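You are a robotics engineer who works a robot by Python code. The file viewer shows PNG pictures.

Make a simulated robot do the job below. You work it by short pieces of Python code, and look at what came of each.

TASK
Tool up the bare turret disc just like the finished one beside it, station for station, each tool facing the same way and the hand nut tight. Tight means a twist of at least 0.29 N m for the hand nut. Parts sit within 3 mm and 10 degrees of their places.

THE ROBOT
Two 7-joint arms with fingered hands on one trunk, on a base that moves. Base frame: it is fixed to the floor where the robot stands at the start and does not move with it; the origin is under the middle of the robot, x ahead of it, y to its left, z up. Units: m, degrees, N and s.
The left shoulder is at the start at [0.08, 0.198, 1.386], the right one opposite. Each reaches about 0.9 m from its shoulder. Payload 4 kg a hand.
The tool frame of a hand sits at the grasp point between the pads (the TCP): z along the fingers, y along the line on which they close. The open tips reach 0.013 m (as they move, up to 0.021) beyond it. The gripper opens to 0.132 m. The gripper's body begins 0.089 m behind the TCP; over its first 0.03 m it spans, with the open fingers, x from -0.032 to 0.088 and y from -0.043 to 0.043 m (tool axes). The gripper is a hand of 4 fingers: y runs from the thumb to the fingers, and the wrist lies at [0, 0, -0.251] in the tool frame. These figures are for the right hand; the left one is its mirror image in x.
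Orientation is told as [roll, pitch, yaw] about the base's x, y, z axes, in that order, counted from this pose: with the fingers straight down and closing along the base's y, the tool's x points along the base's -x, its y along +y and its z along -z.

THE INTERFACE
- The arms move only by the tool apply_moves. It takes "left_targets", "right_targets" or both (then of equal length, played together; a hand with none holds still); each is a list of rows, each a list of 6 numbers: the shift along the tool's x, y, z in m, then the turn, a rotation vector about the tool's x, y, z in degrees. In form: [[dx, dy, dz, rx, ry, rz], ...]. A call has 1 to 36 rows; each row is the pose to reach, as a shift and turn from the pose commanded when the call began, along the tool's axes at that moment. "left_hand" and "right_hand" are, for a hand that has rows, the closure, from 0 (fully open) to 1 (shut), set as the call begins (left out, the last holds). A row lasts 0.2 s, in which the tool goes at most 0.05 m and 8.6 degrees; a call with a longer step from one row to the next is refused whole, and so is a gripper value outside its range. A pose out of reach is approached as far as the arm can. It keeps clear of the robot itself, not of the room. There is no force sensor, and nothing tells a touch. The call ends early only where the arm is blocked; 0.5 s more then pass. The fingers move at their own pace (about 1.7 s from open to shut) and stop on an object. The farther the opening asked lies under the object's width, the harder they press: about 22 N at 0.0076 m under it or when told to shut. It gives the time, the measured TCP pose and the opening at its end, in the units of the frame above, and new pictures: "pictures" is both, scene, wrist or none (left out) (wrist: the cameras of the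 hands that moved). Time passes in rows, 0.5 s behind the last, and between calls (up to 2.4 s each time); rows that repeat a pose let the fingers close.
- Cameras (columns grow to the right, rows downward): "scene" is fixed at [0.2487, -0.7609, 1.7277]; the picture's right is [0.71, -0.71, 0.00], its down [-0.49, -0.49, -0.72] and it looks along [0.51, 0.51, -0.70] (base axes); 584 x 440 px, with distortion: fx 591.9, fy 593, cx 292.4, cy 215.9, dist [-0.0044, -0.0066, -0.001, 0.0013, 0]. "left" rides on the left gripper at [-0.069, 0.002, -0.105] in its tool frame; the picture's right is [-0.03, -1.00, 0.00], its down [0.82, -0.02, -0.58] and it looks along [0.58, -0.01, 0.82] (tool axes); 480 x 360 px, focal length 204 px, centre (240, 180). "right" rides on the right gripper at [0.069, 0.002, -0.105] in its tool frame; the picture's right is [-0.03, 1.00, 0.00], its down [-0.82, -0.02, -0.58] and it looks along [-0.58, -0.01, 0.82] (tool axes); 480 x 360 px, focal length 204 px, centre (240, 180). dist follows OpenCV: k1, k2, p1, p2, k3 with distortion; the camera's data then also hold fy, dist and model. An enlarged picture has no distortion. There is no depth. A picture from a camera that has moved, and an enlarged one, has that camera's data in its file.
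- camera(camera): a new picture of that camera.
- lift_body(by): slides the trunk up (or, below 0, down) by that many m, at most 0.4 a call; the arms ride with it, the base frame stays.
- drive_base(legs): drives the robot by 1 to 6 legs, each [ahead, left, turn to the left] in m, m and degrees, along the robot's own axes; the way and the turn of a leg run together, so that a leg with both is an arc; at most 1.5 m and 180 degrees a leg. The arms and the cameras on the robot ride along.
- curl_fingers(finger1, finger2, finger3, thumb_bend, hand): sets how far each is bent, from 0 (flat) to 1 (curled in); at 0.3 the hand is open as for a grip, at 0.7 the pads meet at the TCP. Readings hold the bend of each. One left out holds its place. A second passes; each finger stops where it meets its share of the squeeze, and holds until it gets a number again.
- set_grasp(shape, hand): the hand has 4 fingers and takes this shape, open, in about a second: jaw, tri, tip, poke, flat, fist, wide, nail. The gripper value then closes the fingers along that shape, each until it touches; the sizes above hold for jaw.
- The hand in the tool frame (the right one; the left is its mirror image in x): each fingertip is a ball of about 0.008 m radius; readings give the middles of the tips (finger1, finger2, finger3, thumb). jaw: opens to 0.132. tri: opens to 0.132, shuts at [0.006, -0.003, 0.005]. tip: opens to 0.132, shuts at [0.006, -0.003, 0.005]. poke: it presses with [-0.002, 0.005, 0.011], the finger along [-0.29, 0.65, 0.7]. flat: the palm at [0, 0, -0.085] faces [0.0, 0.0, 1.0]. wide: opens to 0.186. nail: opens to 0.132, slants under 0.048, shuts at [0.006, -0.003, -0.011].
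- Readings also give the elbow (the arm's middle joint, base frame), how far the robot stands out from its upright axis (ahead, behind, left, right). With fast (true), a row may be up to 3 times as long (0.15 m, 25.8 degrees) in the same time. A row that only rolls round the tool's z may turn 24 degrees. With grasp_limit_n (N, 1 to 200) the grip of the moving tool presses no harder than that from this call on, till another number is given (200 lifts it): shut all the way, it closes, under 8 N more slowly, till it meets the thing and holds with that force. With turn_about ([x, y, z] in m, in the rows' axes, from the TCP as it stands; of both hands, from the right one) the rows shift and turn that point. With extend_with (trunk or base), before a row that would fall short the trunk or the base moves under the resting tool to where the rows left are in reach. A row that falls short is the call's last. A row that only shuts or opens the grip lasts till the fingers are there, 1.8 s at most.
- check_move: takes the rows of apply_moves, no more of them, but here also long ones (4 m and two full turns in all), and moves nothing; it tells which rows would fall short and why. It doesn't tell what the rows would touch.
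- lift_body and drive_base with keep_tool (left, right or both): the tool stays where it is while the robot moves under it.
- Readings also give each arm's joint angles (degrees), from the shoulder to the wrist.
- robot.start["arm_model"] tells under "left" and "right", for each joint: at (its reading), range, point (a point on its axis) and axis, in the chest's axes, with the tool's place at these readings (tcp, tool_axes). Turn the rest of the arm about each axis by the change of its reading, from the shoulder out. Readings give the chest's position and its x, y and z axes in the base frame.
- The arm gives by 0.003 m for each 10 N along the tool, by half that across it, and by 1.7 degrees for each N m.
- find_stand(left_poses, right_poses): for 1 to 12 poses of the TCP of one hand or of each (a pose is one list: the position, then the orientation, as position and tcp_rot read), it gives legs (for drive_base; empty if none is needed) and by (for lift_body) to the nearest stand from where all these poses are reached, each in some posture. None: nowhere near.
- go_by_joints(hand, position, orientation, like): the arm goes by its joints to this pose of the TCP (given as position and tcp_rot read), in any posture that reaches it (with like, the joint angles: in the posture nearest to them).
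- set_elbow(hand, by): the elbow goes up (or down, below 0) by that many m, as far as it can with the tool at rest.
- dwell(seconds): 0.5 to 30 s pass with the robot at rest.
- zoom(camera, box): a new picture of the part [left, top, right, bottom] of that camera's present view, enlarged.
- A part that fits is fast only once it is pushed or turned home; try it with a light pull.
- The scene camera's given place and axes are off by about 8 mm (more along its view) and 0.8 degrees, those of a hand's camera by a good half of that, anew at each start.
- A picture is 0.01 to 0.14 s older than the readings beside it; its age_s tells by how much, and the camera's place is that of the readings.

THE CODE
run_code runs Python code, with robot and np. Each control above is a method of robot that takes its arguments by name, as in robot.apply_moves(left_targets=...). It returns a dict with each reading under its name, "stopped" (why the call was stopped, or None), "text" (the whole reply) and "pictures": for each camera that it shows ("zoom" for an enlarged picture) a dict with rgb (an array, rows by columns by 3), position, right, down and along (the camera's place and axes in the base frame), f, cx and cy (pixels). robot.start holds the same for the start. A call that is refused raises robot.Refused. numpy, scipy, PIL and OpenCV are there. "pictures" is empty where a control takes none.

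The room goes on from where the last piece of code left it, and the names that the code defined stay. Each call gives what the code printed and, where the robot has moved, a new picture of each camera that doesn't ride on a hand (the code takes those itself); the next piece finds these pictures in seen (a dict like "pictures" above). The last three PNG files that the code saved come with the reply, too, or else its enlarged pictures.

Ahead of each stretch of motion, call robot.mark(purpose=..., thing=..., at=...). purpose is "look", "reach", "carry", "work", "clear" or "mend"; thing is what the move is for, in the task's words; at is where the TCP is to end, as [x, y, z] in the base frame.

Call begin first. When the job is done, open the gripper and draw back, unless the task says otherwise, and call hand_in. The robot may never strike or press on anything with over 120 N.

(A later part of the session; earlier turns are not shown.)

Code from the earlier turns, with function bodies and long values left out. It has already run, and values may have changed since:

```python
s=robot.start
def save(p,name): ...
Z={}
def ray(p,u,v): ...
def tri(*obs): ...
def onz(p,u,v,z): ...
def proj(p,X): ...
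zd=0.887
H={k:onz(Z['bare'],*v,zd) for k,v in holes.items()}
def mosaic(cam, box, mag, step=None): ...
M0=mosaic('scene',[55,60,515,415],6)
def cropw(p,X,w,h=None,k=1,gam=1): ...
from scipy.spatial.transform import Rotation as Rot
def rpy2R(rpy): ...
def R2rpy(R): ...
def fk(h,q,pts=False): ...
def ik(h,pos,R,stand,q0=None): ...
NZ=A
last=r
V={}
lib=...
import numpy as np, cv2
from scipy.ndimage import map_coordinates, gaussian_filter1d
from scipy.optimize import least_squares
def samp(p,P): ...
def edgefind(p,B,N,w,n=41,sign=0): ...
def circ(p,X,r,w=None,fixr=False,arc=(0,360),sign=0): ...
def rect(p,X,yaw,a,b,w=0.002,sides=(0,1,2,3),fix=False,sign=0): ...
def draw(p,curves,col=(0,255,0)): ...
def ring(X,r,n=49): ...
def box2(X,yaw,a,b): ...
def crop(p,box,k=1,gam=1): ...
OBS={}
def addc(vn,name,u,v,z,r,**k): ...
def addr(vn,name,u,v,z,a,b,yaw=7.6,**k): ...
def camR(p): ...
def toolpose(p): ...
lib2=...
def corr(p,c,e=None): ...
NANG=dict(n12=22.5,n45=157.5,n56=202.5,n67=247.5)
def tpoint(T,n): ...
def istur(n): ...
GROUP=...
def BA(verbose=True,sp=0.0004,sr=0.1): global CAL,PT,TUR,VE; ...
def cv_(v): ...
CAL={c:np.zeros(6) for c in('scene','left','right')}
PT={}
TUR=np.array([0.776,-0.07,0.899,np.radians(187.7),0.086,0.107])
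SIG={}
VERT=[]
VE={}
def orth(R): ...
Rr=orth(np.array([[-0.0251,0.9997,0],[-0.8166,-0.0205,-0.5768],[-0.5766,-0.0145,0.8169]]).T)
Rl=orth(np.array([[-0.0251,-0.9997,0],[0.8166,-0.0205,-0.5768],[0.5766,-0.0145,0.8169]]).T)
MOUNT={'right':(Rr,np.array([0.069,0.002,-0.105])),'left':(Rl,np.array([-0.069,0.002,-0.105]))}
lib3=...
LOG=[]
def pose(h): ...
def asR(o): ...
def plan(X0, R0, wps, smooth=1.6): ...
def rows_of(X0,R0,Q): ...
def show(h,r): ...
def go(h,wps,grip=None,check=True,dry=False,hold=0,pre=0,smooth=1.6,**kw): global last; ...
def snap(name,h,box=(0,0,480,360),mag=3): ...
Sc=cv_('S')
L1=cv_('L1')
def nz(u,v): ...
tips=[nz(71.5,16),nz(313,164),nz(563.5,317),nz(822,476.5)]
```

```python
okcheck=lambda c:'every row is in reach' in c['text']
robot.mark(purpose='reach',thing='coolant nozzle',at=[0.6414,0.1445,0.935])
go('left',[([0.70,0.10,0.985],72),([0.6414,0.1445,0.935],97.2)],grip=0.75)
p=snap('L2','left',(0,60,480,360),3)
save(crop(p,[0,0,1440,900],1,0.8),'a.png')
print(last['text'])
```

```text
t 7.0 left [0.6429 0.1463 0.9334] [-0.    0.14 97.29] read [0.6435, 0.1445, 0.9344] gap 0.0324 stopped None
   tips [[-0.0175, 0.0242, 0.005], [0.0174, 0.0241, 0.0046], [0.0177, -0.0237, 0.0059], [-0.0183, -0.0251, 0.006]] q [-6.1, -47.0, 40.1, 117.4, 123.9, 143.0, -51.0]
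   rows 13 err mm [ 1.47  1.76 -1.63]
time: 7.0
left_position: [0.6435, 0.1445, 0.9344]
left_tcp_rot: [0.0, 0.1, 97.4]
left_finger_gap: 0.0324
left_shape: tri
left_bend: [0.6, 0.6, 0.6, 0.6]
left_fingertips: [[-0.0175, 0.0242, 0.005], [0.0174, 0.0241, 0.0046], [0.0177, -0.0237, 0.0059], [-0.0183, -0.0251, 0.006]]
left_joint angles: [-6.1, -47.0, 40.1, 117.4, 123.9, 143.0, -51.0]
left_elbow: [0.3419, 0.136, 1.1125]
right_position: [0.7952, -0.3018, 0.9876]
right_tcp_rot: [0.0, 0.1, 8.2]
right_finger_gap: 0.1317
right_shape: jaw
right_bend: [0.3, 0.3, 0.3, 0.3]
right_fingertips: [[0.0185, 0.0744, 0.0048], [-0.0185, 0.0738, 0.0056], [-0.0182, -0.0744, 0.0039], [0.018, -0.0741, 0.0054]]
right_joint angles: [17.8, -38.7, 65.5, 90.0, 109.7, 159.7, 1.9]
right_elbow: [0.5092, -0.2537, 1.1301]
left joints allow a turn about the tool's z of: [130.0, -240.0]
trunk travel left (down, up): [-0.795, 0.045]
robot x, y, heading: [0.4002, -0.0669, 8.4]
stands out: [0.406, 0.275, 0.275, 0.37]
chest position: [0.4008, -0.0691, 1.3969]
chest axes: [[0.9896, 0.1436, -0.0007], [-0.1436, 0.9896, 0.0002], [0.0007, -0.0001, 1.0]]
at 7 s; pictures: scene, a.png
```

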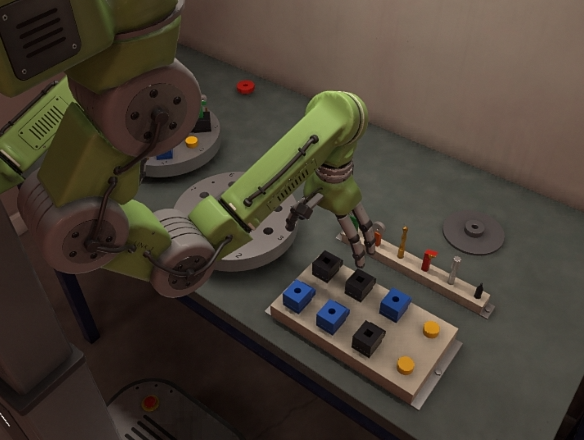

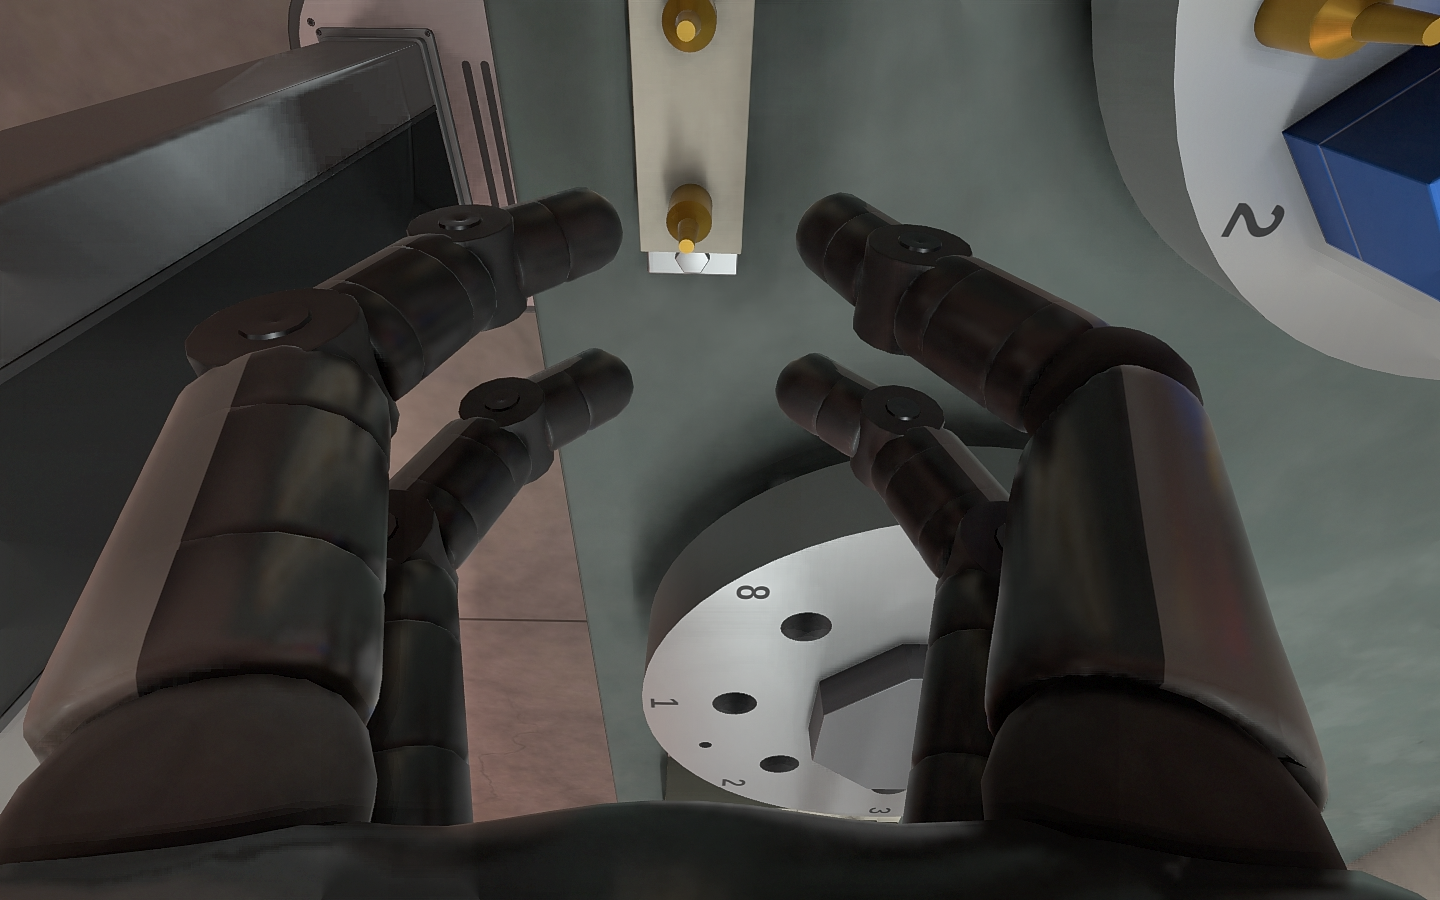

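```python
def auto(vn,names,rad=None,**k):
    c=cv_(vn)
    for n in names:
        X=tpoint(TUR,n) if istur(n) else PT[n]
        r=rad or (0.0101 if n[0]=='h' else 0.0032 if n[0]=='n' else 0.0062 if n[0] in 'bk' else 0.0018)
        if n[0]=='k': X2,yaw,a,b,res=rect(c,X,7.2,r,r,**k);rr=a
        else: X2,rr,res=circ(c,X,r,**k)
        OBS[vn,n]=proj(c,X2);print(vn,n,OBS[vn,n].round(1),'shift mm',((X2-X)[:2]*1e3).round(2),'r',round(rr*1e3,2),'res',round(res*1e3,3))
zt=TUR[2]
for n,v in dict(h8=(806,627),h1=(735,703),h2=(779,764)).items(): addc('L2',n,*v,zt,0.0101)
addc('L2','n12',705.5,745,zt,0.0032)
addc('L2','z4',686,246,0.888,0.002);addc('L2','z3',686,30,0.888,0.002)
for i,t_ in enumerate(tips): addc('S','z%d'%(i+1),*t_,0.88,0.002)
addc('L1','z4',441.5,657.5,0.888,0.002);SIG['L1','z4']=2
BA(2)
def sphere_outline(p,C,r):
    d=C-p['position'];D=np.linalg.norm(d);d/=D;a=np.cross(d,[1,0,0.3]);a/=np.linalg.norm(a);b=np.cross(d,a)
    t=np.linspace(0,2*np.pi,49);rr=r*np.sqrt(1-(r/D)**2)
    return C-d*r*r/D+rr*(np.outer(np.cos(t),a)+np.outer(np.sin(t),b))
def tipsw(vn):
    p=V[vn];X,R=toolpose(p);return [X+R@np.array(t) for t in p['rd'][p['cam']+'_fingertips']]
c=cv_('L2');d=draw(c,[sphere_outline(c,T,0.008) for T in tipsw('L2')])
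save(crop(d,[480,150,960,460],2.5,0.6),'a.png')
```

```text
L2 h8 [806.3 627.3] [ 0.7022 -0.0102  0.8983] 10.32 0.102
L2 h1 [734.7 703.7] [ 0.6839 -0.0774  0.8983] 10.26 0.137
L2 h2 [779.5 764.3] [ 0.7182 -0.1385  0.8983] 10.27 0.155
L2 n12 [705.3 745. ] [ 0.6762 -0.122   0.8983] 3.05 0.138
L2 z4 [686.5 246.4] [0.6338 0.1447 0.888 ] 2.07 0.053
L2 z3 [686.   31.3] [0.6276 0.1952 0.888 ] 2.07 0.029
S z1 [145.3 681.1] [0.6236 0.281  0.88  ] 1.99 0.099
S z2 [232.2 734.5] [0.6302 0.2321 0.88  ] 2.16 0.095
S z3 [321.3 789.4] [0.6367 0.1836 0.88  ] 2.13 0.095
S z4 [413.4 846.3] [0.6431 0.135  0.88  ] 2.09 0.084
L1 z4 [442.  658.1] [0.6343 0.1473 0.888 ] 2.23 0.106
scene [ -6.07  -4.59 -22.49  -0.06   0.01   0.5 ] +- [2.47 2.56 3.56 0.08 0.11 0.11]
left [ 2.21  2.07  3.86  0.29 -0.02 -0.07] +- [0.73 1.78 2.41 0.08 0.12 0.14]
right [ 0.54 -3.93 -1.46 -0.33  0.04  0.62] +- [1.06 1.84 2.43 0.09 0.1  0.12]
turret [ 0.7727 -0.0614  0.8984] 187.11 [0.088 0.109] +- [0.52 0.52 2.93]
  b1 [ 0.7119 -0.3007  0.9074] [0.83 0.92 2.92]
  b2 [ 0.7211 -0.375   0.9074] [0.98 1.07 2.92]
  b3 [ 0.8195 -0.4383  0.9074] [1.18 1.25 2.93]
  k1 [ 0.8011 -0.2895  0.9074] [0.87 0.94 2.92]
  k2 [ 0.8103 -0.364   0.9074] [1.02 1.09 2.92]
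  k3 [ 0.7302 -0.4494  0.9074] [1.14 1.24 2.92]
  z1 [0.6178 0.292  0.8884] [0.91 1.06 2.96]
  z2 [0.6241 0.2421 0.8884] [0.82 0.94 2.96]
  z3 [0.6302 0.1926 0.8884] [0.66 0.7  2.96]
  z4 [0.6364 0.1431 0.8884] [0.58 0.6  2.96]
  L1 [ 0.02  0.04  0.16 -0.   -0.   -0.03]
  L2 [ 0.06 -0.05 -0.18  0.01  0.01  0.03]
  R0a [ 0.02 -0.15  0.11 -0.02 -0.03 -0.04]
  R0b [ 0.02 -0.15  0.11 -0.02 -0.03 -0.04]
  R1 [-0.08  0.15 -0.12  0.03  0.02  0.02]
rms 0.25 bad []
at 7 s; pictures: a.png
```

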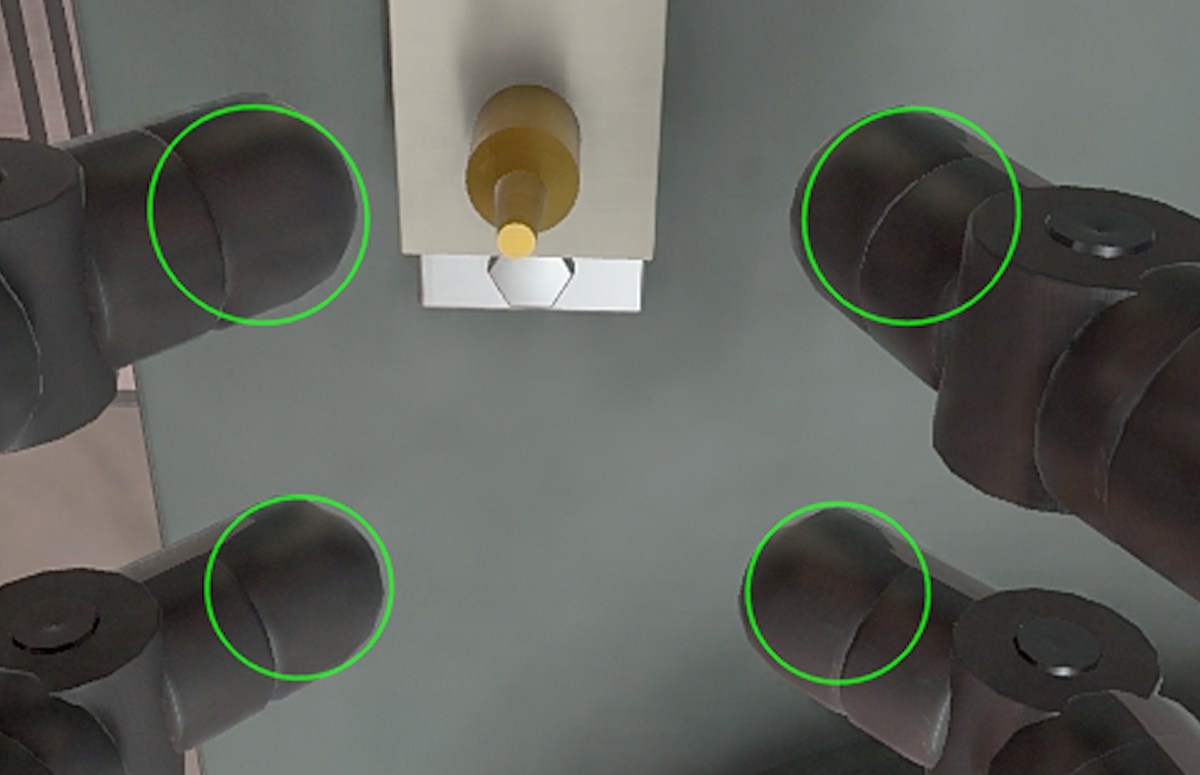

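```python
lib4=r'''
TIPOBS={}
def fit_tip(vn,i,T,dirv,half=75,r=0.008):
    c=cv_(vn);X,R=toolpose(V[vn]);C=X+R@T;dw=R@np.array(dirv)
    for ww in (0.0025,0.0015,0.001):
        d=C-c['position'];D=np.linalg.norm(d);d/=D;a=dw-d*(dw@d);a/=np.linalg.norm(a);b=np.cross(d,a)
        t=np.radians(np.linspace(-half,half,50));N=np.outer(np.cos(t),a)+np.outer(np.sin(t),b)
        e,g=edgefind(c,C-d*r*r/D+N*r*np.sqrt(1-(r/D)**2),N,ww,sign=1);wt=np.sqrt(np.minimum(g/np.median(g),1))
        o=least_squares(lambda x:wt*(e-x[0]*np.cos(t)-x[1]*np.sin(t))*1e3,[0,0],loss='cauchy',f_scale=0.3);C=C+o.x[0]*a+o.x[1]*b
    TIPOBS[vn,i]=(np.array(T),proj(c,C));print(vn,i,T,'shift',(R.T@(C-X)-T).round(4)*1e3,np.median(np.abs(o.fun)).round(2))
    return C
'''
exec(lib4)
ims=[]
for vn,y,z,ang in [('L1',0.0742,0.0047,15),('L2',0.0243,0.0053,45),('R1',0.0742,0.0047,15)]:
    Cs=[]
    for i,(sx,sy) in enumerate([(1,1),(1,-1),(-1,1),(-1,-1)]):
        Cs.append(fit_tip(vn,i,np.array([sx*0.018,sy*y,z]),[0,-sy*np.sin(np.radians(ang)),np.cos(np.radians(ang))]))
    c=cv_(vn);d=draw(c,[sphere_outline(c,C,0.008) for C in Cs])
    ims.append(np.hstack([cropw(d,C,150,150,2,0.6)['rgb'][:296,:296] for C in Cs]))
save(np.vstack(ims),'a.png')
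```

```text
L1 0 [0.018  0.0742 0.0047] shift [-0.   0.5 -0.3] 0.05
L1 1 [ 0.018  -0.0742  0.0047] shift [0.6 1.3 0.4] 0.06
L1 2 [-0.018   0.0742  0.0047] shift [-0.5  0.5 -0.2] 0.04
L1 3 [-0.018  -0.0742  0.0047] shift [-0.1  1.2  0.8] 0.05
L2 0 [0.018  0.0243 0.0053] shift [ 0.1  0.8 -0.2] 0.09
L2 1 [ 0.018  -0.0243  0.0053] shift [0.3 1.2 0.1] 0.08
L2 2 [-0.018   0.0243  0.0053] shift [-0.2  0.9 -0.1] 0.09
L2 3 [-0.018  -0.0243  0.0053] shift [-0.4  0.2  0.2] 0.06
R1 0 [0.018  0.0742 0.0047] shift [1.8 0.  0.9] 0.07
R1 1 [ 0.018  -0.0742  0.0047] shift [1.  2.3 2.1] 0.07
R1 2 [-0.018   0.0742  0.0047] shift [1.3 0.2 1. ] 0.07
R1 3 [-0.018  -0.0742  0.0047] shift [0.5 2.5 2.2] 0.07
at 7 s; pictures: a.png
```

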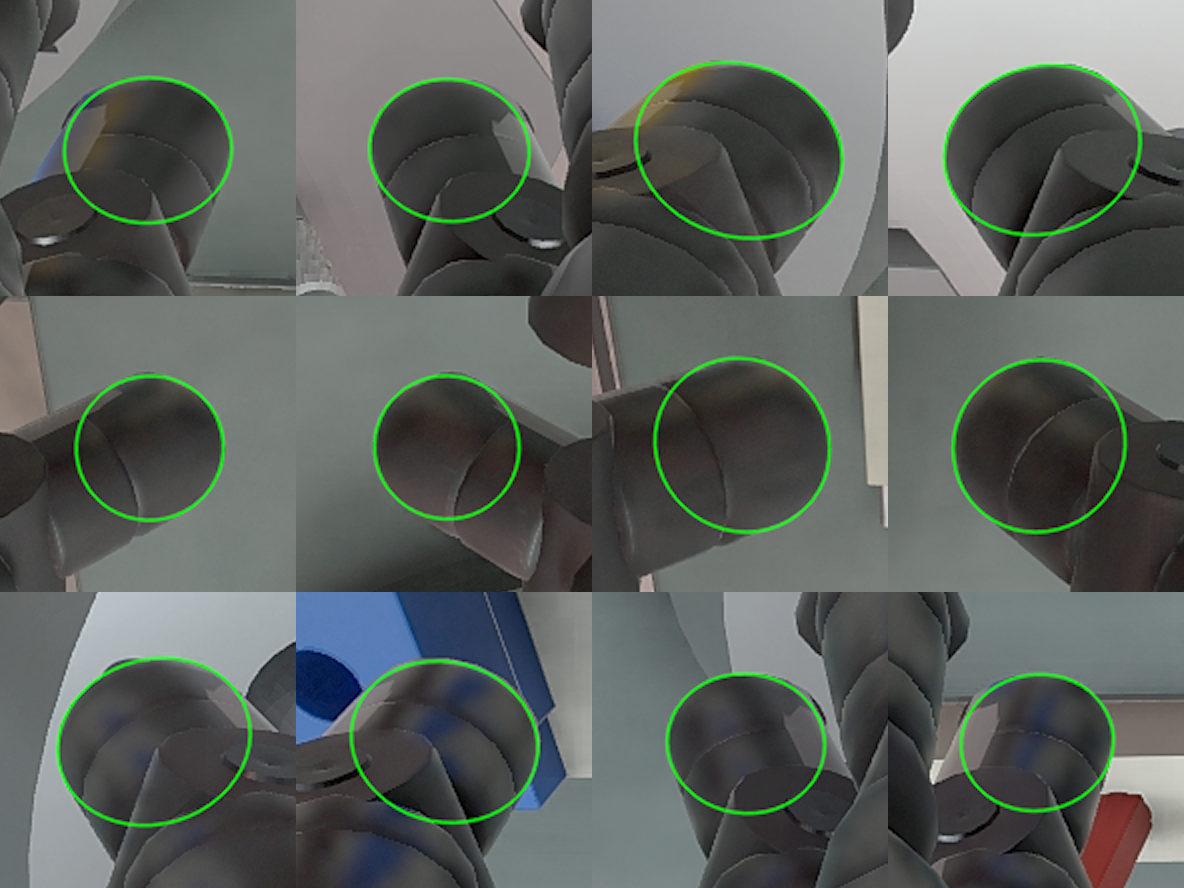

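```python
lib2=lib2.replace("        for a,b in VERT:","""        for (v,i),(Tt,uv) in TIPOBS.items():
            Xt,Rt=TP[v];cc=corr(V[v],x[6*cams.index(V[v]['cam']):][:6]);g+=list((proj(cc,Xt+Rt@Tt)-uv)/V[v]['f']*0.125/0.0002)
        for a,b in VERT:""").replace("    keys=list(OBS)","    keys=list(OBS);TP={v:toolpose(V[v]) for v,_ in TIPOBS}")
exec(lib2)
BA(2)
Sc=cv_('S');L1=cv_('L1');L2=cv_('L2');R1=cv_('R1')
for n in('k1','k2'): print(n,rect(R1,PT[n],7.2,0.0195,0.0175))
for n in('b1','b2','b3','k1','k2','k3'): print(n,rect(Sc,PT[n],7.2,0.0195,0.0175))
def cyl(X,r,z0,z1): return [ring([X[0],X[1],z0],r),ring([X[0],X[1],z1],r)]
zt=PT['z4'][2]
cur=cyl(PT['z4'],0.0065,zt-0.030,zt-0.017)+cyl(PT['z4'],0.002,zt,zt)
a=cropw(draw(cropw(Sc,PT['z4']-[0,0,0.015],150,150,4,0.7),cur),PT['z4']-[0,0,0.015],590)['rgb']
b=cropw(draw(cropw(L2,PT['z4']-[0,0,0.015],120,120,5,0.7),cur),PT['z4']-[0,0,0.015],590)['rgb']
save(np.hstack([a,b]),'a.png')
```

```text
scene [ -5.86  -5.86 -25.18  -0.1    0.06   0.51] +- [1.68 1.59 1.52 0.08 0.08 0.06]
left [ 3.1   2.4   3.15  0.31  0.03 -0.01] +- [0.26 0.2  0.17 0.08 0.09 0.07]
right [-0.68 -1.83 -3.63 -0.22 -0.01  0.62] +- [0.31 0.27 0.2  0.09 0.1  0.07]
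turret [ 0.7734 -0.0623  0.8995] 187.05 [0.0881 0.1091] +- [0.29 0.29 0.41]
  b1 [ 0.7122 -0.3019  0.9087] [0.36 0.37 0.47]
  b2 [ 0.7215 -0.3763  0.9087] [0.41 0.42 0.48]
  b3 [ 0.82   -0.4398  0.9088] [0.54 0.51 0.49]
  k1 [ 0.8016 -0.2908  0.9088] [0.41 0.37 0.49]
  k2 [ 0.8108 -0.3653  0.9088] [0.47 0.42 0.49]
  k3 [ 0.7305 -0.4509  0.9088] [0.47 0.52 0.49]
  z1 [0.6185 0.2918 0.8892] [0.58 0.75 0.54]
  z2 [0.6248 0.2419 0.8892] [0.55 0.69 0.54]
  z3 [0.631  0.1923 0.8892] [0.4  0.43 0.54]
  z4 [0.6371 0.1427 0.8892] [0.36 0.39 0.52]
  L1 [ 0.52  0.32  0.6   0.01  0.02 -0.05]
  L2 [-0.26 -0.63  0.26 -0.03  0.02 -0.01]
  R0a [-0.1  -0.04 -0.06 -0.01  0.03 -0.01]
  R0b [-0.1  -0.04 -0.06 -0.01  0.03 -0.01]
  R1 [-0.07  0.23 -1.44  0.05 -0.06  0.01]
rms 0.29 bad []
k1 (array([ 0.801 , -0.2909,  0.9088]), np.float64(7.111458667702952), np.float64(0.01992808320024564), np.float64(0.017862899740922953), np.float64(7.715511511830278e-05))
k2 (array([ 0.8103, -0.3652,  0.9088]), np.float64(7.007340865454609), np.float64(0.01997477014845905), np.float64(0.01797423477945524), np.float64(8.97194243912733e-05))
b1 (array([ 0.7115, -0.3021,  0.9087]), np.float64(7.001955318818942), np.float64(0.020547861727941867), np.float64(0.018001182795949443), np.float64(2.9001660408395107e-05))
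b2 (array([ 0.7216, -0.3763,  0.9087]), np.float64(7.09367241642454), np.float64(0.021464176178970718), np.float64(0.0179656070507606), np.float64(2.2494334054249654e-05))
b3 (array([ 0.8192, -0.4398,  0.9088]), np.float64(7.0935307761826), np.float64(0.020608496390326147), np.float64(0.01795764909335209), np.float64(3.5100987132773606e-05))
k1 (array([ 0.8011, -0.2912,  0.9088]), np.float64(7.104785309148025), np.float64(0.0203180295379387), np.float64(0.01809460469667594), np.float64(3.298601711874224e-05))
k2 (array([ 0.8103, -0.3656,  0.9088]), np.float64(6.9499848648947875), np.float64(0.020287880373703007), np.float64(0.01802990943208201), np.float64(2.440704291567189e-05))
k3 (array([ 0.7299, -0.4511,  0.9088]), np.float64(7.05070971994742), np.float64(0.019974463727304086), np.float64(0.018019235509888428), np.float64(2.146636876548778e-05))
at 7 s; pictures: a.png
```

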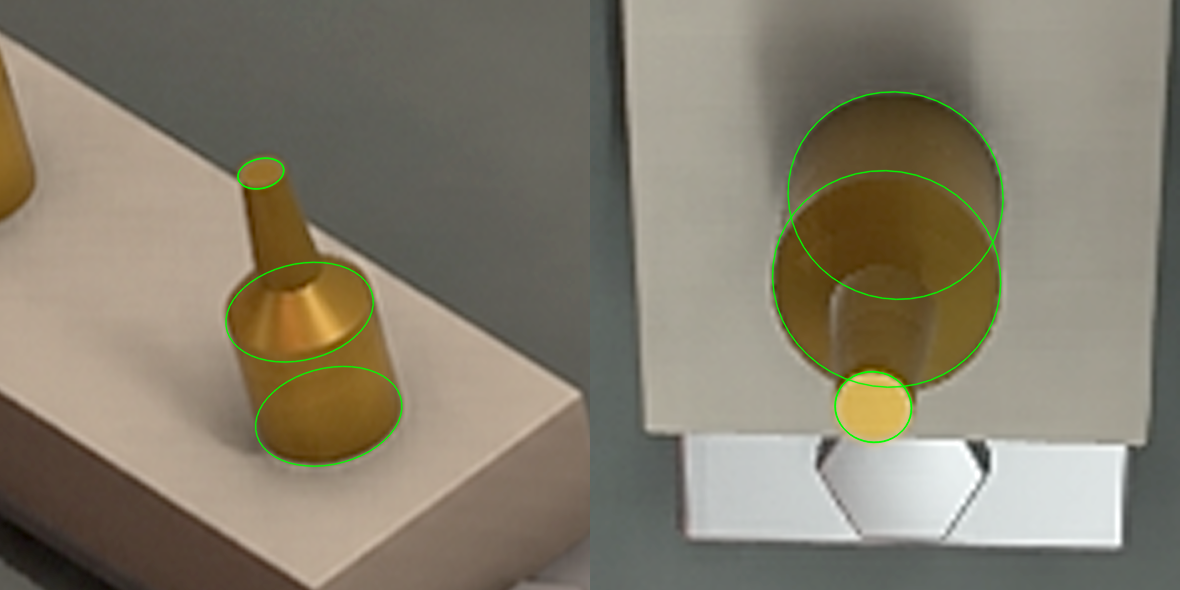

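```python
lib2=lib2.replace("sp=0.0004,sr=0.1","sp=0.0008,sr=0.07");exec(lib2)
BA(2)
def truepose(vn):
    X,R=toolpose(V[vn]);e=VE[vn];return X+e[:3],Rot.from_rotvec(e[3:]).as_matrix()@R
for k in('L1','L2','R1','R0a'): X,R=truepose(k);print(k,X,R2rpy(R).round(2))
for i in range(2): print(pose('left')[0],pose('right')[0])
print(robot.check_move(left_targets=[[0,0,0,0,0,0]],right_targets=[[0,0,0,0,0,0]])['text'])
```

```text
scene [ -5.3   -5.52 -24.73  -0.07   0.03   0.5 ] +- [1.8  1.62 1.98 0.07 0.09 0.07]
left [ 3.17  2.35  3.22  0.3   0.01 -0.03] +- [0.24 0.18 0.17 0.06 0.08 0.07]
right [-0.88 -1.83 -3.71 -0.24  0.05  0.63] +- [0.29 0.26 0.2  0.09 0.09 0.07]
turret [ 0.7734 -0.0622  0.8997] 187.08 [0.0881 0.1091] +- [0.48 0.48 0.6 ]
  b1 [ 0.7124 -0.3018  0.9088] [0.53 0.57 0.63]
  b2 [ 0.7216 -0.3762  0.9088] [0.59 0.65 0.64]
  b3 [ 0.8201 -0.4395  0.9088] [0.71 0.75 0.65]
  k1 [ 0.8016 -0.2906  0.9088] [0.58 0.58 0.64]
  k2 [ 0.8109 -0.3651  0.9088] [0.64 0.65 0.64]
  k3 [ 0.7306 -0.4506  0.9088] [0.65 0.76 0.64]
  z1 [0.6184 0.2917 0.8896] [0.75 0.95 0.71]
  z2 [0.6247 0.2418 0.8896] [0.71 0.87 0.71]
  z3 [0.6309 0.1922 0.8896] [0.59 0.65 0.7 ]
  z4 [0.637  0.1426 0.8896] [0.55 0.6  0.69]
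  L1 [ 0.49  0.43  0.94  0.01  0.01 -0.03]
  L2 [-0.34 -0.8   0.45 -0.02  0.01  0.01]
  R0a [-0.15 -0.16 -0.26 -0.01  0.01 -0.  ]
  R0b [-0.15 -0.16 -0.26 -0.01  0.01 -0.  ]
  R1 [ 0.06  0.41 -1.53  0.03 -0.03  0.01]
rms 0.25 bad []
L1 [0.8439 0.0376 0.9874] [0.11 0.11 8.21]
L2 [0.6425 0.1455 0.9338] [ 0.01  0.16 97.3 ]
R1 [ 0.7932 -0.3016  0.9871] [ 0.04 -0.01  8.27]
R0a [ 0.358  -0.2865  0.9861] [0.02 0.02 0.  ]
[0.6429 0.1463 0.9334] [ 0.7945 -0.3007  0.9874]
[0.6429 0.1463 0.9334] [ 0.7945 -0.3007  0.9874]
every row is in reach
left fingertips at the last pose, as now bent (base frame): [[0.617, 0.159, 0.931], [0.621, 0.124, 0.931], [0.669, 0.13, 0.931], [0.665, 0.166, 0.93]]
right fingertips at the last pose, as now bent (base frame): [[0.766, -0.231, 0.983], [0.801, -0.226, 0.983], [0.823, -0.372, 0.983], [0.787, -0.377, 0.983]]
at 7 s; pictures: scene
```

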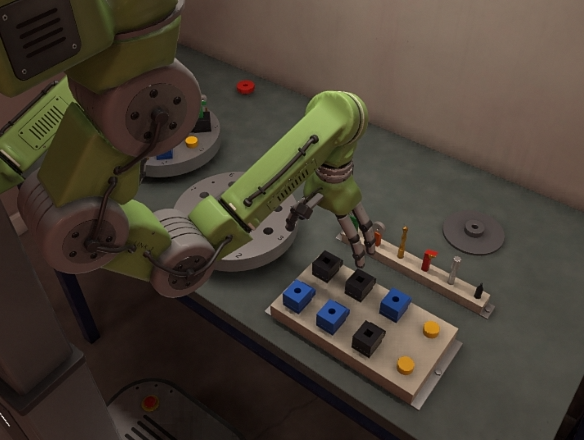

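```python
lib5=r'''
def go(h,wps,grip=None,dry=False,hold=0,pre=0,smooth=1.6,**kw):
    global last
    X0,R0=EST[h];Q=plan(X0,R0,wps,smooth) if wps else np.r_[X0,R2rpy(R0)][None]
    if hold: Q=np.vstack([Q]+[Q[-1:]]*hold)
    if pre: Q=np.vstack([np.r_[X0,R2rpy(R0)][None]]*pre+[Q])
    assert len(Q)<=36,len(Q)
    rows=rows_of(X0,R0,Q)
    c=robot.check_move(**{h+'_targets':rows})
    if dry: print(len(Q),'rows',c['text']);return Q
    if not okcheck(c) and 'extend_with' not in kw: print('NOT MOVED',c['text']);raise RuntimeError('check')
    a={h+'_targets':rows}
    if grip is not None: a[h+'_hand']=float(grip)
    last=robot.apply_moves(**a,**kw)
    EST[h]=(Q[-1,:3].copy(),rpy2R(Q[-1,3:]))
    X,R=show(h,last);print('   rows',len(Q),'cam-aim mm',((X-Q[-1,:3])*1e3).round(1),'read-aim',((last[h+'_position']-Q[-1,:3])*1e3).round(1),'chest z',last['chest position'][2])
    if last['stopped']: print(last['text'])
    return X,R
def tcp_for(P,yaw,off):
    # TCP such that the tool-frame point off is at P
    return np.array(P,float)-asR(yaw)@np.array(off,float)
def setest(vn,rot=False):
    h=V[vn]['cam'];X,R=truepose(vn);print('est shift mm',((X-EST[h][0])*1e3).round(2),'rpy',R2rpy(R).round(2),'cmd',R2rpy(EST[h][1]).round(2));EST[h]=(X,R if rot else EST[h][1])
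'''
exec(lib5)
EST={'left':truepose('L2'),'right':(np.array([0.7945,-0.3015,0.9875]),rpy2R([0,0.05,8.25]))}
YT=7.08
NEARL=np.array([-0.018,0,0.005])
G=tcp_for([*PT['z4'][:2],PT['z4'][2]-0.030+0.0105],YT+90,NEARL);print(G)
robot.mark(purpose='reach',thing='coolant nozzle',at=list(G))
go('left',[(G+[0,0,0.025],YT+90,0.02),(G,YT+90,0.012)])
p=snap('L3','left',(120,0,360,330),4)
save(crop(p,[0,0,960,1320],1,0.7),'a.png')
```

```text
[0.6393 0.1248 0.8751]
t 8.6 left [0.6398 0.1245 0.8766] [-0.13  0.09 97.2 ] read [0.6393, 0.1228, 0.8759] gap 0.0324 stopped None
   tips [[-0.0175, 0.0242, 0.005], [0.0174, 0.0241, 0.0046], [0.0177, -0.0237, 0.0059], [-0.0183, -0.0251, 0.006]] q [-12.7, -41.0, 26.5, 116.6, 134.7, 127.5, -33.7]
   rows 6 cam-aim mm [ 0.5 -0.3  1.6] read-aim [ 0.  -2.   0.8] chest z 1.3969
at 9 s; pictures: scene, a.png
```

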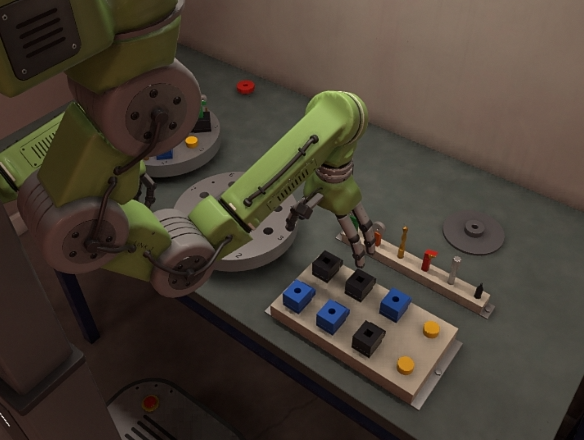

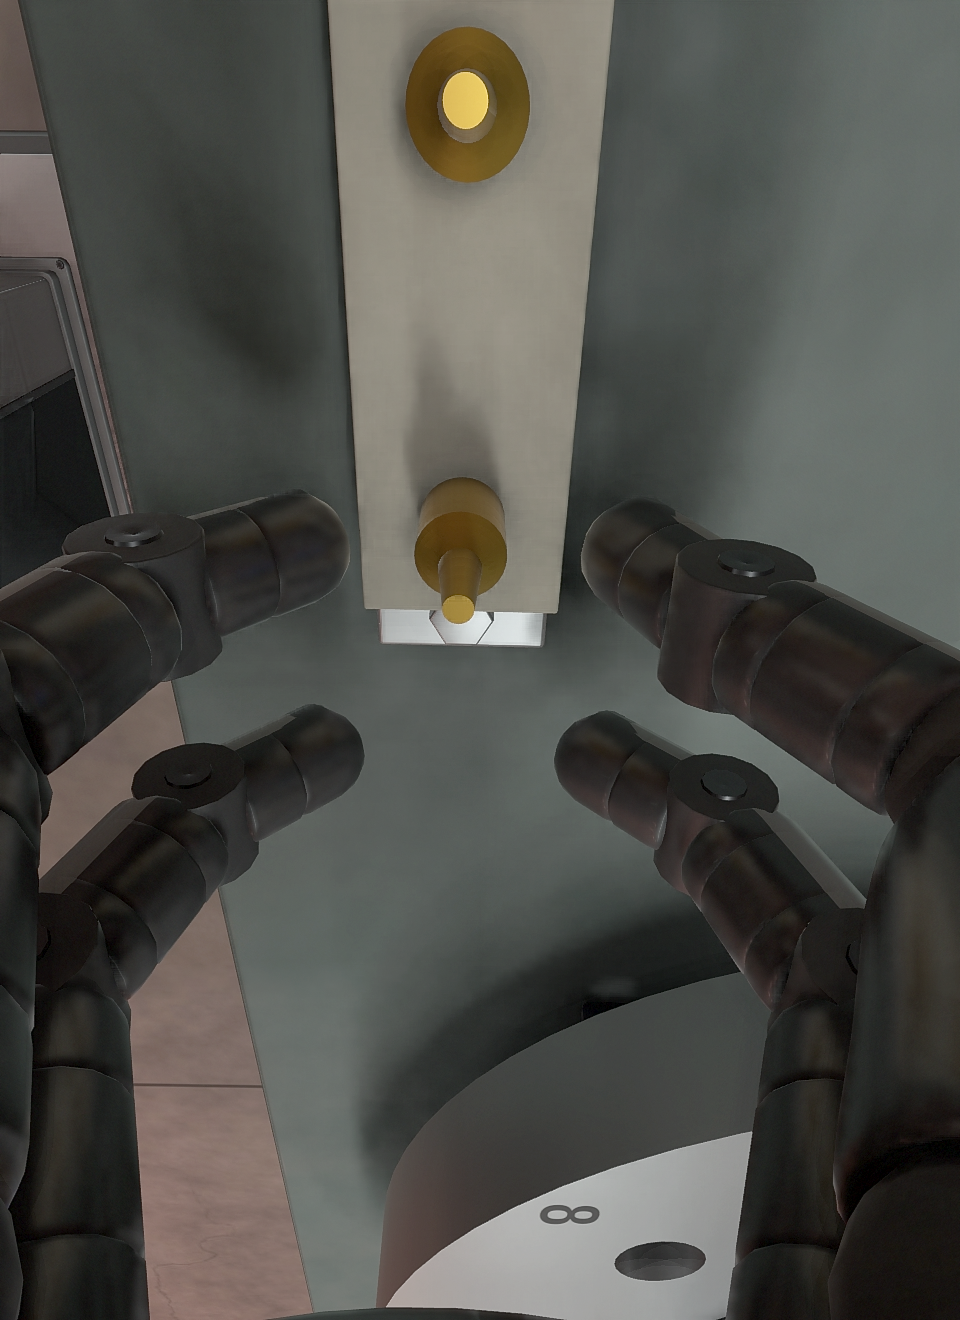

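```python
auto('L3',['z4','z3'],rad=0.002,w=0.0015,sign=-1);auto('L3',['h8'],w=0.005)
BA(2)
setest('L3')
X,R=truepose('L3')
print('nozzle pinch pt in tool',R.T@(PT['z4']-[0,0,0.0195]-X)*1e3)
c=cv_('L3')
print(circ(c,PT['z3']-[0,0,0.016],0.0065),PT['z3'])
```

```text
L3 z4 [458.2 610.6] shift mm [0.14 0.13] r 2.12 res 0.042
L3 z3 [465.5 100.9] shift mm [0.1  0.69] r 2.03 res 0.007
L3 h8 [ 660.  1261.9] shift mm [ 0.39 -0.39] r 10.17 res 0.048
scene [ -5.08  -5.57 -24.93  -0.07   0.01   0.52] +- [1.79 1.61 1.9  0.07 0.08 0.06]
left [ 3.18  2.31  3.22  0.28  0.01 -0.04] +- [0.24 0.17 0.17 0.06 0.08 0.07]
right [-0.91 -1.83 -3.72 -0.24  0.06  0.64] +- [0.29 0.26 0.2  0.08 0.09 0.07]
turret [ 0.7734 -0.0621  0.8998] 187.08 [0.0881 0.1091] +- [0.43 0.44 0.52]
  b1 [ 0.7124 -0.3017  0.9089] [0.51 0.57 0.57]
  b2 [ 0.7216 -0.3761  0.9089] [0.57 0.65 0.57]
  b3 [ 0.8201 -0.4395  0.9089] [0.7  0.76 0.58]
  k1 [ 0.8017 -0.2906  0.9089] [0.57 0.58 0.58]
  k2 [ 0.8109 -0.365   0.9089] [0.63 0.65 0.58]
  k3 [ 0.7306 -0.4506  0.9089] [0.64 0.76 0.58]
  z1 [0.6185 0.2919 0.8898] [0.67 0.83 0.62]
  z2 [0.6247 0.242  0.8898] [0.63 0.76 0.62]
  z3 [0.6309 0.1924 0.8898] [0.5  0.51 0.62]
  z4 [0.6371 0.1428 0.8898] [0.46 0.49 0.61]
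  L1 [ 0.57  0.56  1.11  0.02 -0.   -0.03]
  L2 [-0.31 -0.59  0.65  0.01  0.02  0.  ]
  L3 [-0.06 -0.4  -0.4  -0.04 -0.02  0.01]
  R0a [-0.18 -0.11 -0.19 -0.01  0.01  0.  ]
  R0b [-0.18 -0.11 -0.19 -0.01  0.01  0.  ]
  R1 [ 0.06  0.47 -1.41  0.03 -0.03  0.  ]
rms 0.27 bad []
est shift mm [ 0.46 -0.72  1.15] rpy [-0.14  0.13 97.21] cmd [ 0.    0.   97.08]
nozzle pinch pt in tool [-18.9385   0.2923   5.8612]
(array([0.631 , 0.1925, 0.8738]), np.float64(0.006459778897089806), np.float64(8.346033309487385e-06)) [0.6309 0.1924 0.8898]
at 9 s; pictures: none, as the robot has not moved
```

```python
G=tcp_for([*PT['z4'][:2],PT['z4'][2]-0.030+0.0105],YT+90,NEARL)
go('left',[(G,YT+90)],grip=1,smooth=0.5,hold=2,grasp_limit_n=10)
print(last['left_bend'])
p=snap('L4','left',(180,100,300,220),6)
save(crop(p,[0,0,720,720],1.3,0.7),'a.png')
```

```text
t 9.8 left [0.6391 0.1255 0.875 ] [-0.19  0.18 97.24] read [0.6376, 0.1234, 0.8749] gap 0.0065 stopped None
   tips [[-0.0178, 0.0151, 0.0048], [0.0186, 0.0094, 0.0048], [0.0182, -0.0096, 0.0054], [-0.0174, -0.0126, 0.0066]] q [-12.2, -41.1, 26.4, 116.5, 134.8, 127.2, -34.0]
   rows 3 cam-aim mm [-0.2  0.6 -0.3] read-aim [-1.7 -1.5 -0.4] chest z 1.3969
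[0.66, 0.69, 0.69, 0.68]
at 10 s; pictures: scene, a.png
```

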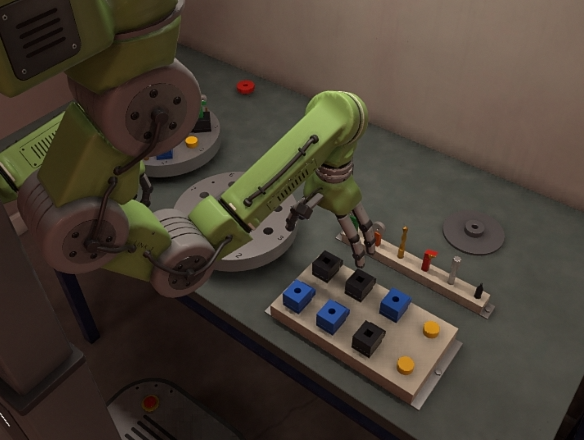

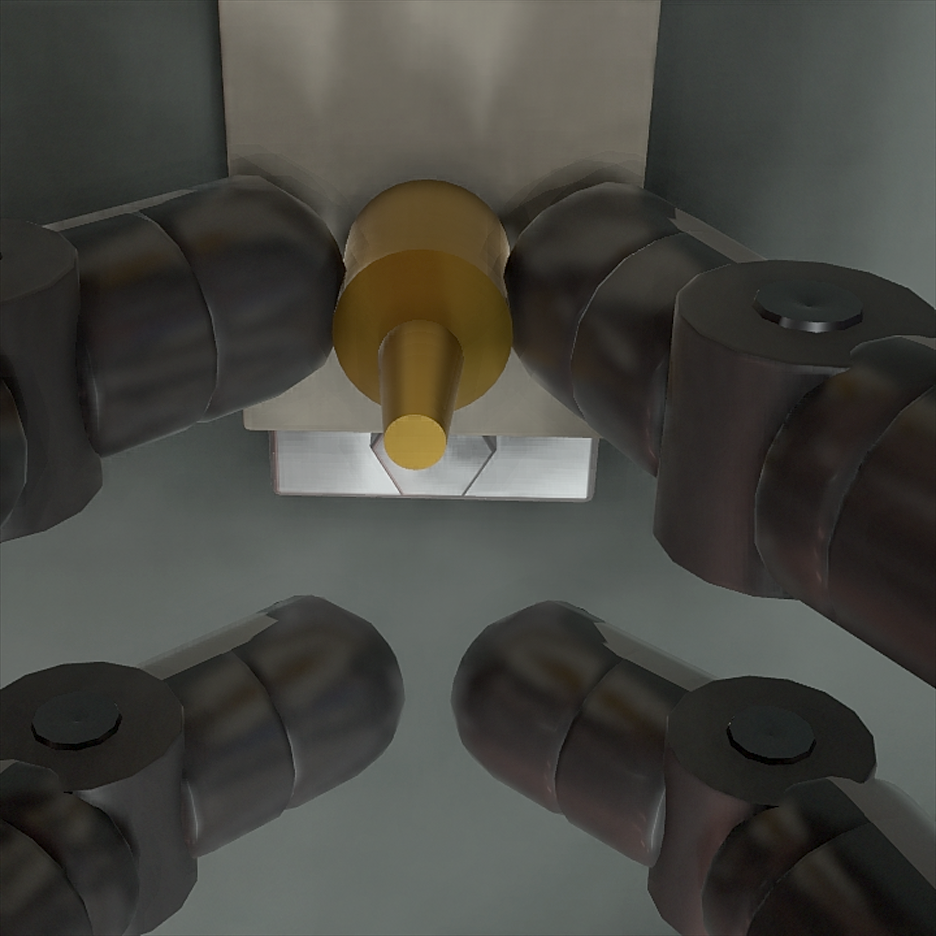

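```python
ZB=0.0105 # pinch height above the nozzle's base
def nozzle_hover(n,h=0.024): return tcp_for(tpoint(TUR,n)+[0,0,ZB+h],YT+90,NEARL)
T=nozzle_hover('n67',0.026);G=EST['left'][0]
robot.mark(purpose='carry',thing='coolant nozzle',at=list(nozzle_hover('n67',0)))
go('left',[(G+[0,0,0.028],YT+90,0.010),(G+[0.015,-0.008,0.075],YT+90,0.03),(T+[-0.02,0.012,0.012],YT+90,0.04),(T,YT+90,0.02)])
p=snap('L5','left',(60,40,420,310),3)
save(crop(p,[0,0,1080,810],1,0.8),'a.png')
p=snap('L5z','left',(195,90,275,170),6)
save(crop(p,[0,0,480,480],2,0.7),'b.png')
```

```text
t 13.0 left [0.8039 0.0251 0.9417] [-0.14  0.14 97.28] read [0.8037, 0.0242, 0.9417] gap 0.0053 stopped None
   tips [[-0.0178, 0.0133, 0.0045], [0.0177, 0.0055, 0.0048], [0.0181, -0.0055, 0.0044], [-0.017, -0.01, 0.0058]] q [-26.0, -13.4, 42.3, 83.4, 121.0, 146.5, -34.0]
   rows 12 cam-aim mm [-0.7 -0.2  0.4] read-aim [-0.9 -1.1  0.4] chest z 1.4043
at 13 s; pictures: scene, a.png, b.png
```

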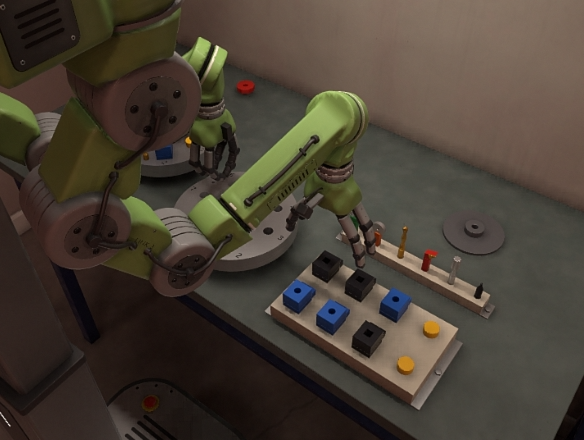

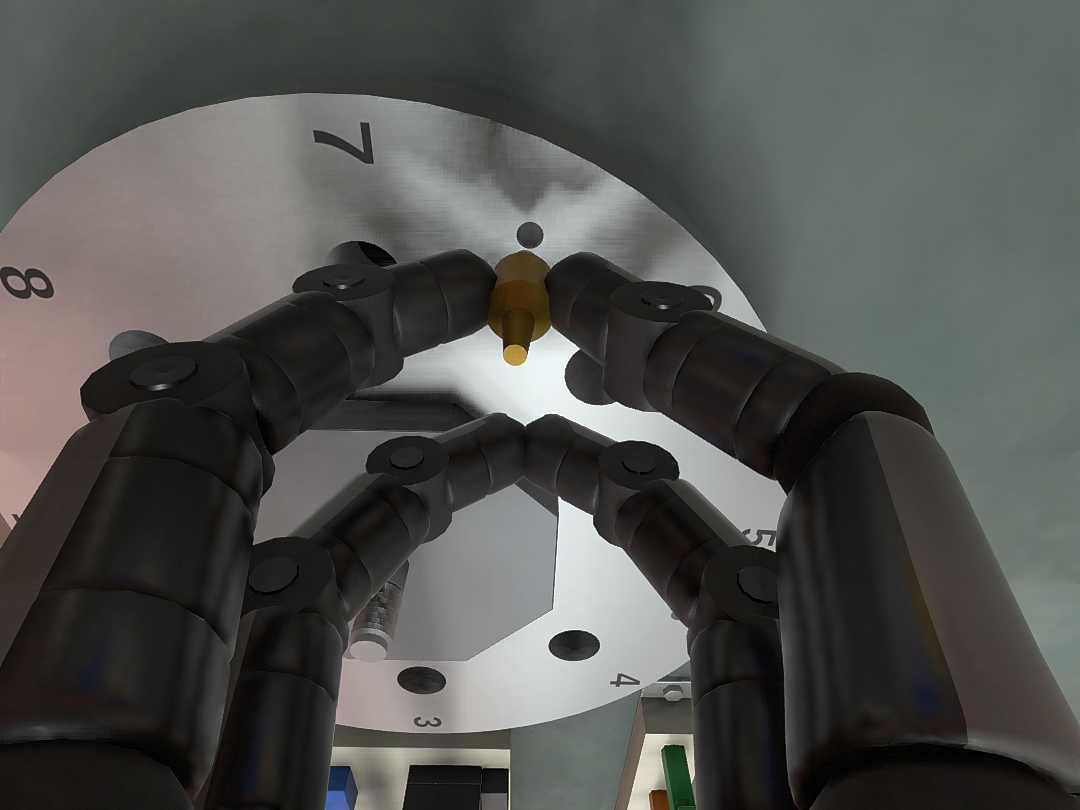

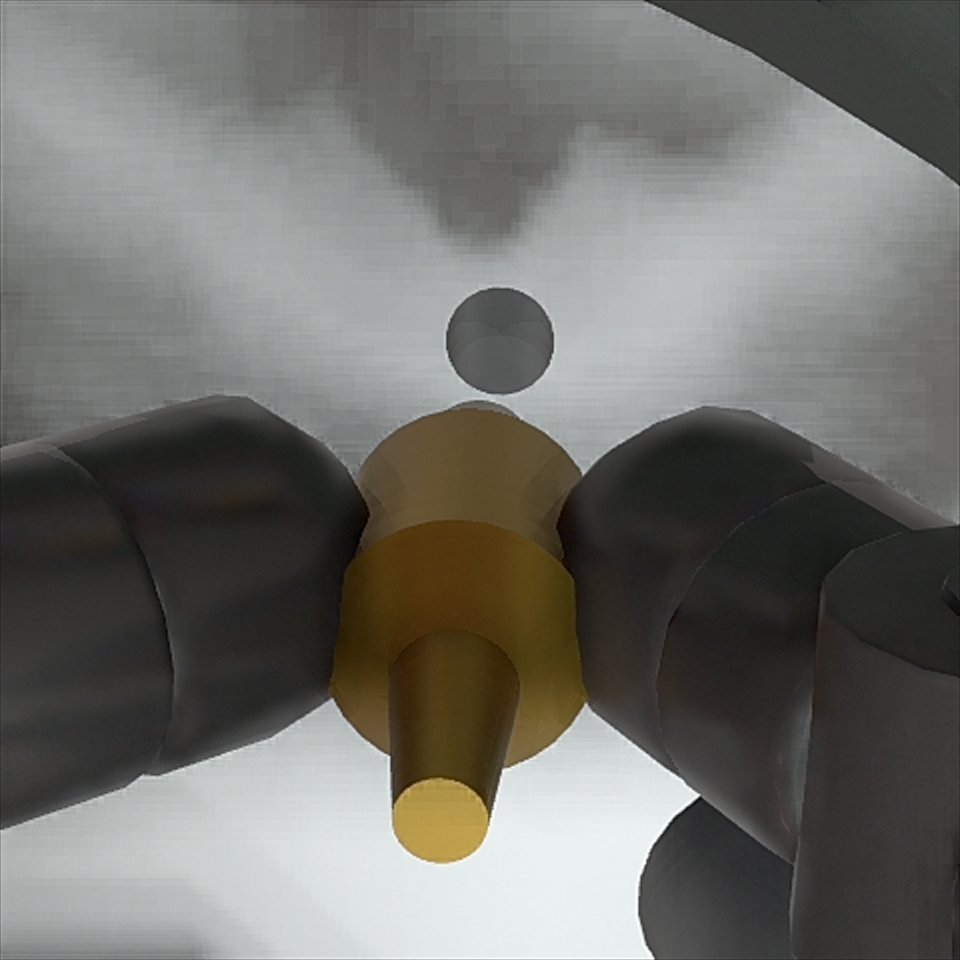

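```python
lib6=r'''
def fit_model(c,X,R,edges,ws=(0.0015,0.001,0.0006),prior=(0.003,0.003,0.003,0.2,0.2,1e-4),piv=(0,0,0)):
    # edges: (B,N) in the part's frame (points on edges; in-plane normals); pose X,R in the world
    B=np.vstack([e[0] for e in edges]);N=np.vstack([e[1] for e in edges]);X=np.array(X,float);R=np.array(R);piv=np.array(piv,float)
    Tn=np.vstack([e[2] for e in edges]);acc=np.zeros(6)
    for ww in ws:
        Bw=X+B@R.T;Tw=Tn@R.T;d=Bw-c['position'];d/=np.linalg.norm(d,axis=1)[:,None]
        Nw=np.cross(Tw,d);Nw/=np.linalg.norm(Nw,axis=1)[:,None];Nw*=np.sign((Nw*(N@R.T)).sum(1))[:,None]
        t,g=edgefind(c,Bw,Nw,ww);wt=np.sqrt(np.minimum(g/np.median(g),1))
        Pv=X+R@piv;J=np.hstack([Nw,np.cross(Bw-Pv,Nw)])
        o=least_squares(lambda x:np.r_[wt*(t-J@x)/0.00005,(x+acc)/np.array(prior)],np.zeros(6),loss='cauchy',f_scale=max(1.5,ww/0.0003),x_scale=[1e-3]*3+[0.03]*3)
        dR=Rot.from_rotvec(o.x[3:]).as_matrix();X=Pv+o.x[:3]+dR@(X-Pv);R=dR@R;acc+=o.x
    res=(t-J@o.x);k=np.cumsum([0]+[len(e[0]) for e in edges])
    return X,R,[round(float(np.median(res[k[i]:k[i+1]])*1e3),2) for i in range(len(edges))],round(float(np.median(np.abs(res))*1e3),3)
def arc(r,h,a0,a1,n=30,c=(0,0)):
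    a=np.radians(np.linspace(a0,a1,n));N=np.stack([np.cos(a),np.sin(a),0*a],1)
    return r*N+[c[0],c[1],h],N,np.stack([-np.sin(a),np.cos(a),0*a],1)
def seg(p,q,nrm,n=20,m=0.1):
    p,q=np.array(p,float),np.array(q,float);t=np.linspace(m,1-m,n)[:,None];d=(q-p)/np.linalg.norm(q-p)
    return p+t*(q-p),np.tile(np.array(nrm,float),(n,1)),np.tile(d,(n,1))
def posed(X,R,edges): return [X+e[0]@R.T for e in edges]
def Rz(a): return Rot.from_euler('z',a,degrees=True).as_matrix()
def cvz(vn,ref):
    return corr(V[vn],CAL[V[vn]['cam']],VE[ref])
'''
exec(lib6)
auto('L5',['n67','h3','h4'],w=0.003)
BA(False);setest('L5')
X5,R5=truepose('L5')
# part frame: +x toward the camera
NOZ=[arc(0.002,0.030,0,360,48),arc(0.0065,0.014,-50,50),arc(0.0065,0,-50,50),arc(0.0065,0.014,112,140,10),arc(0.0065,0.014,-140,-112,10)]
ims=[]
for vn,ref,X0 in [('L3','L3',PT['z4']-[0,0,0.03]),('L5z','L5',X5+R5@(NEARL+[0,0.0015,ZB]))]:
    c=cvz(vn,ref);Xn,Rn,rs,e=fit_model(c,X0,Rz(YT+90),NOZ,piv=(0,0,ZB))
    Xt,Rt=truepose(ref)
    print(vn,'base',Xn,'axis',Rn[:,2],'pinch in tool',Rt.T@(Xn+Rn[:,2]*ZB-Xt)*1e3,rs,e)
    k=3 if vn=='L3' else 2
    d=draw(cropw(c,Xn+[0,0,0.008],600/k,700/k,k,0.7),posed(Xn,Rn,NOZ+[arc(0.0029,-0.012,-60,60)]));ims.append(d['rgb'][:690,:590])
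save(np.hstack(ims),'a.png')
print('hole',tpoint(TUR,'n67'),circ(c,tpoint(TUR,'n67'),0.0032))
```

```text
L5 n67 [530.  235.4] shift mm [-0.55 -0.58] r 3.2 res 0.026
L5 h3 [421.8 680.7] shift mm [-0.21  0.65] r 9.95 res 0.118
L5 h4 [574.4 646. ] shift mm [-0.54  0.24] r 9.99 res 0.072
est shift mm [-0.35  0.43  0.88] rpy [-0.12  0.16 97.24] cmd [ 0.    0.   97.08]
L3 base [0.6371 0.1424 0.8591] axis [-0.001  -0.0025  1.    ] pinch in tool [-18.7273   0.2214   6.4966] [0.01, -0.01, -0.0, -0.0, -0.0] 0.014
L5z base [0.8012 0.0419 0.9268] axis [-0.0194 -0.0117  0.9997] pinch in tool [-16.3539   1.2164   4.8335] [0.01, -0.01, -0.01, -0.02, -0.01] 0.017
hole [0.8023 0.0429 0.8997] (array([0.8022, 0.0429, 0.8997]), np.float64(0.0032520099576469016), np.float64(1.2487029945839409e-05))
at 13 s; pictures: a.png
```

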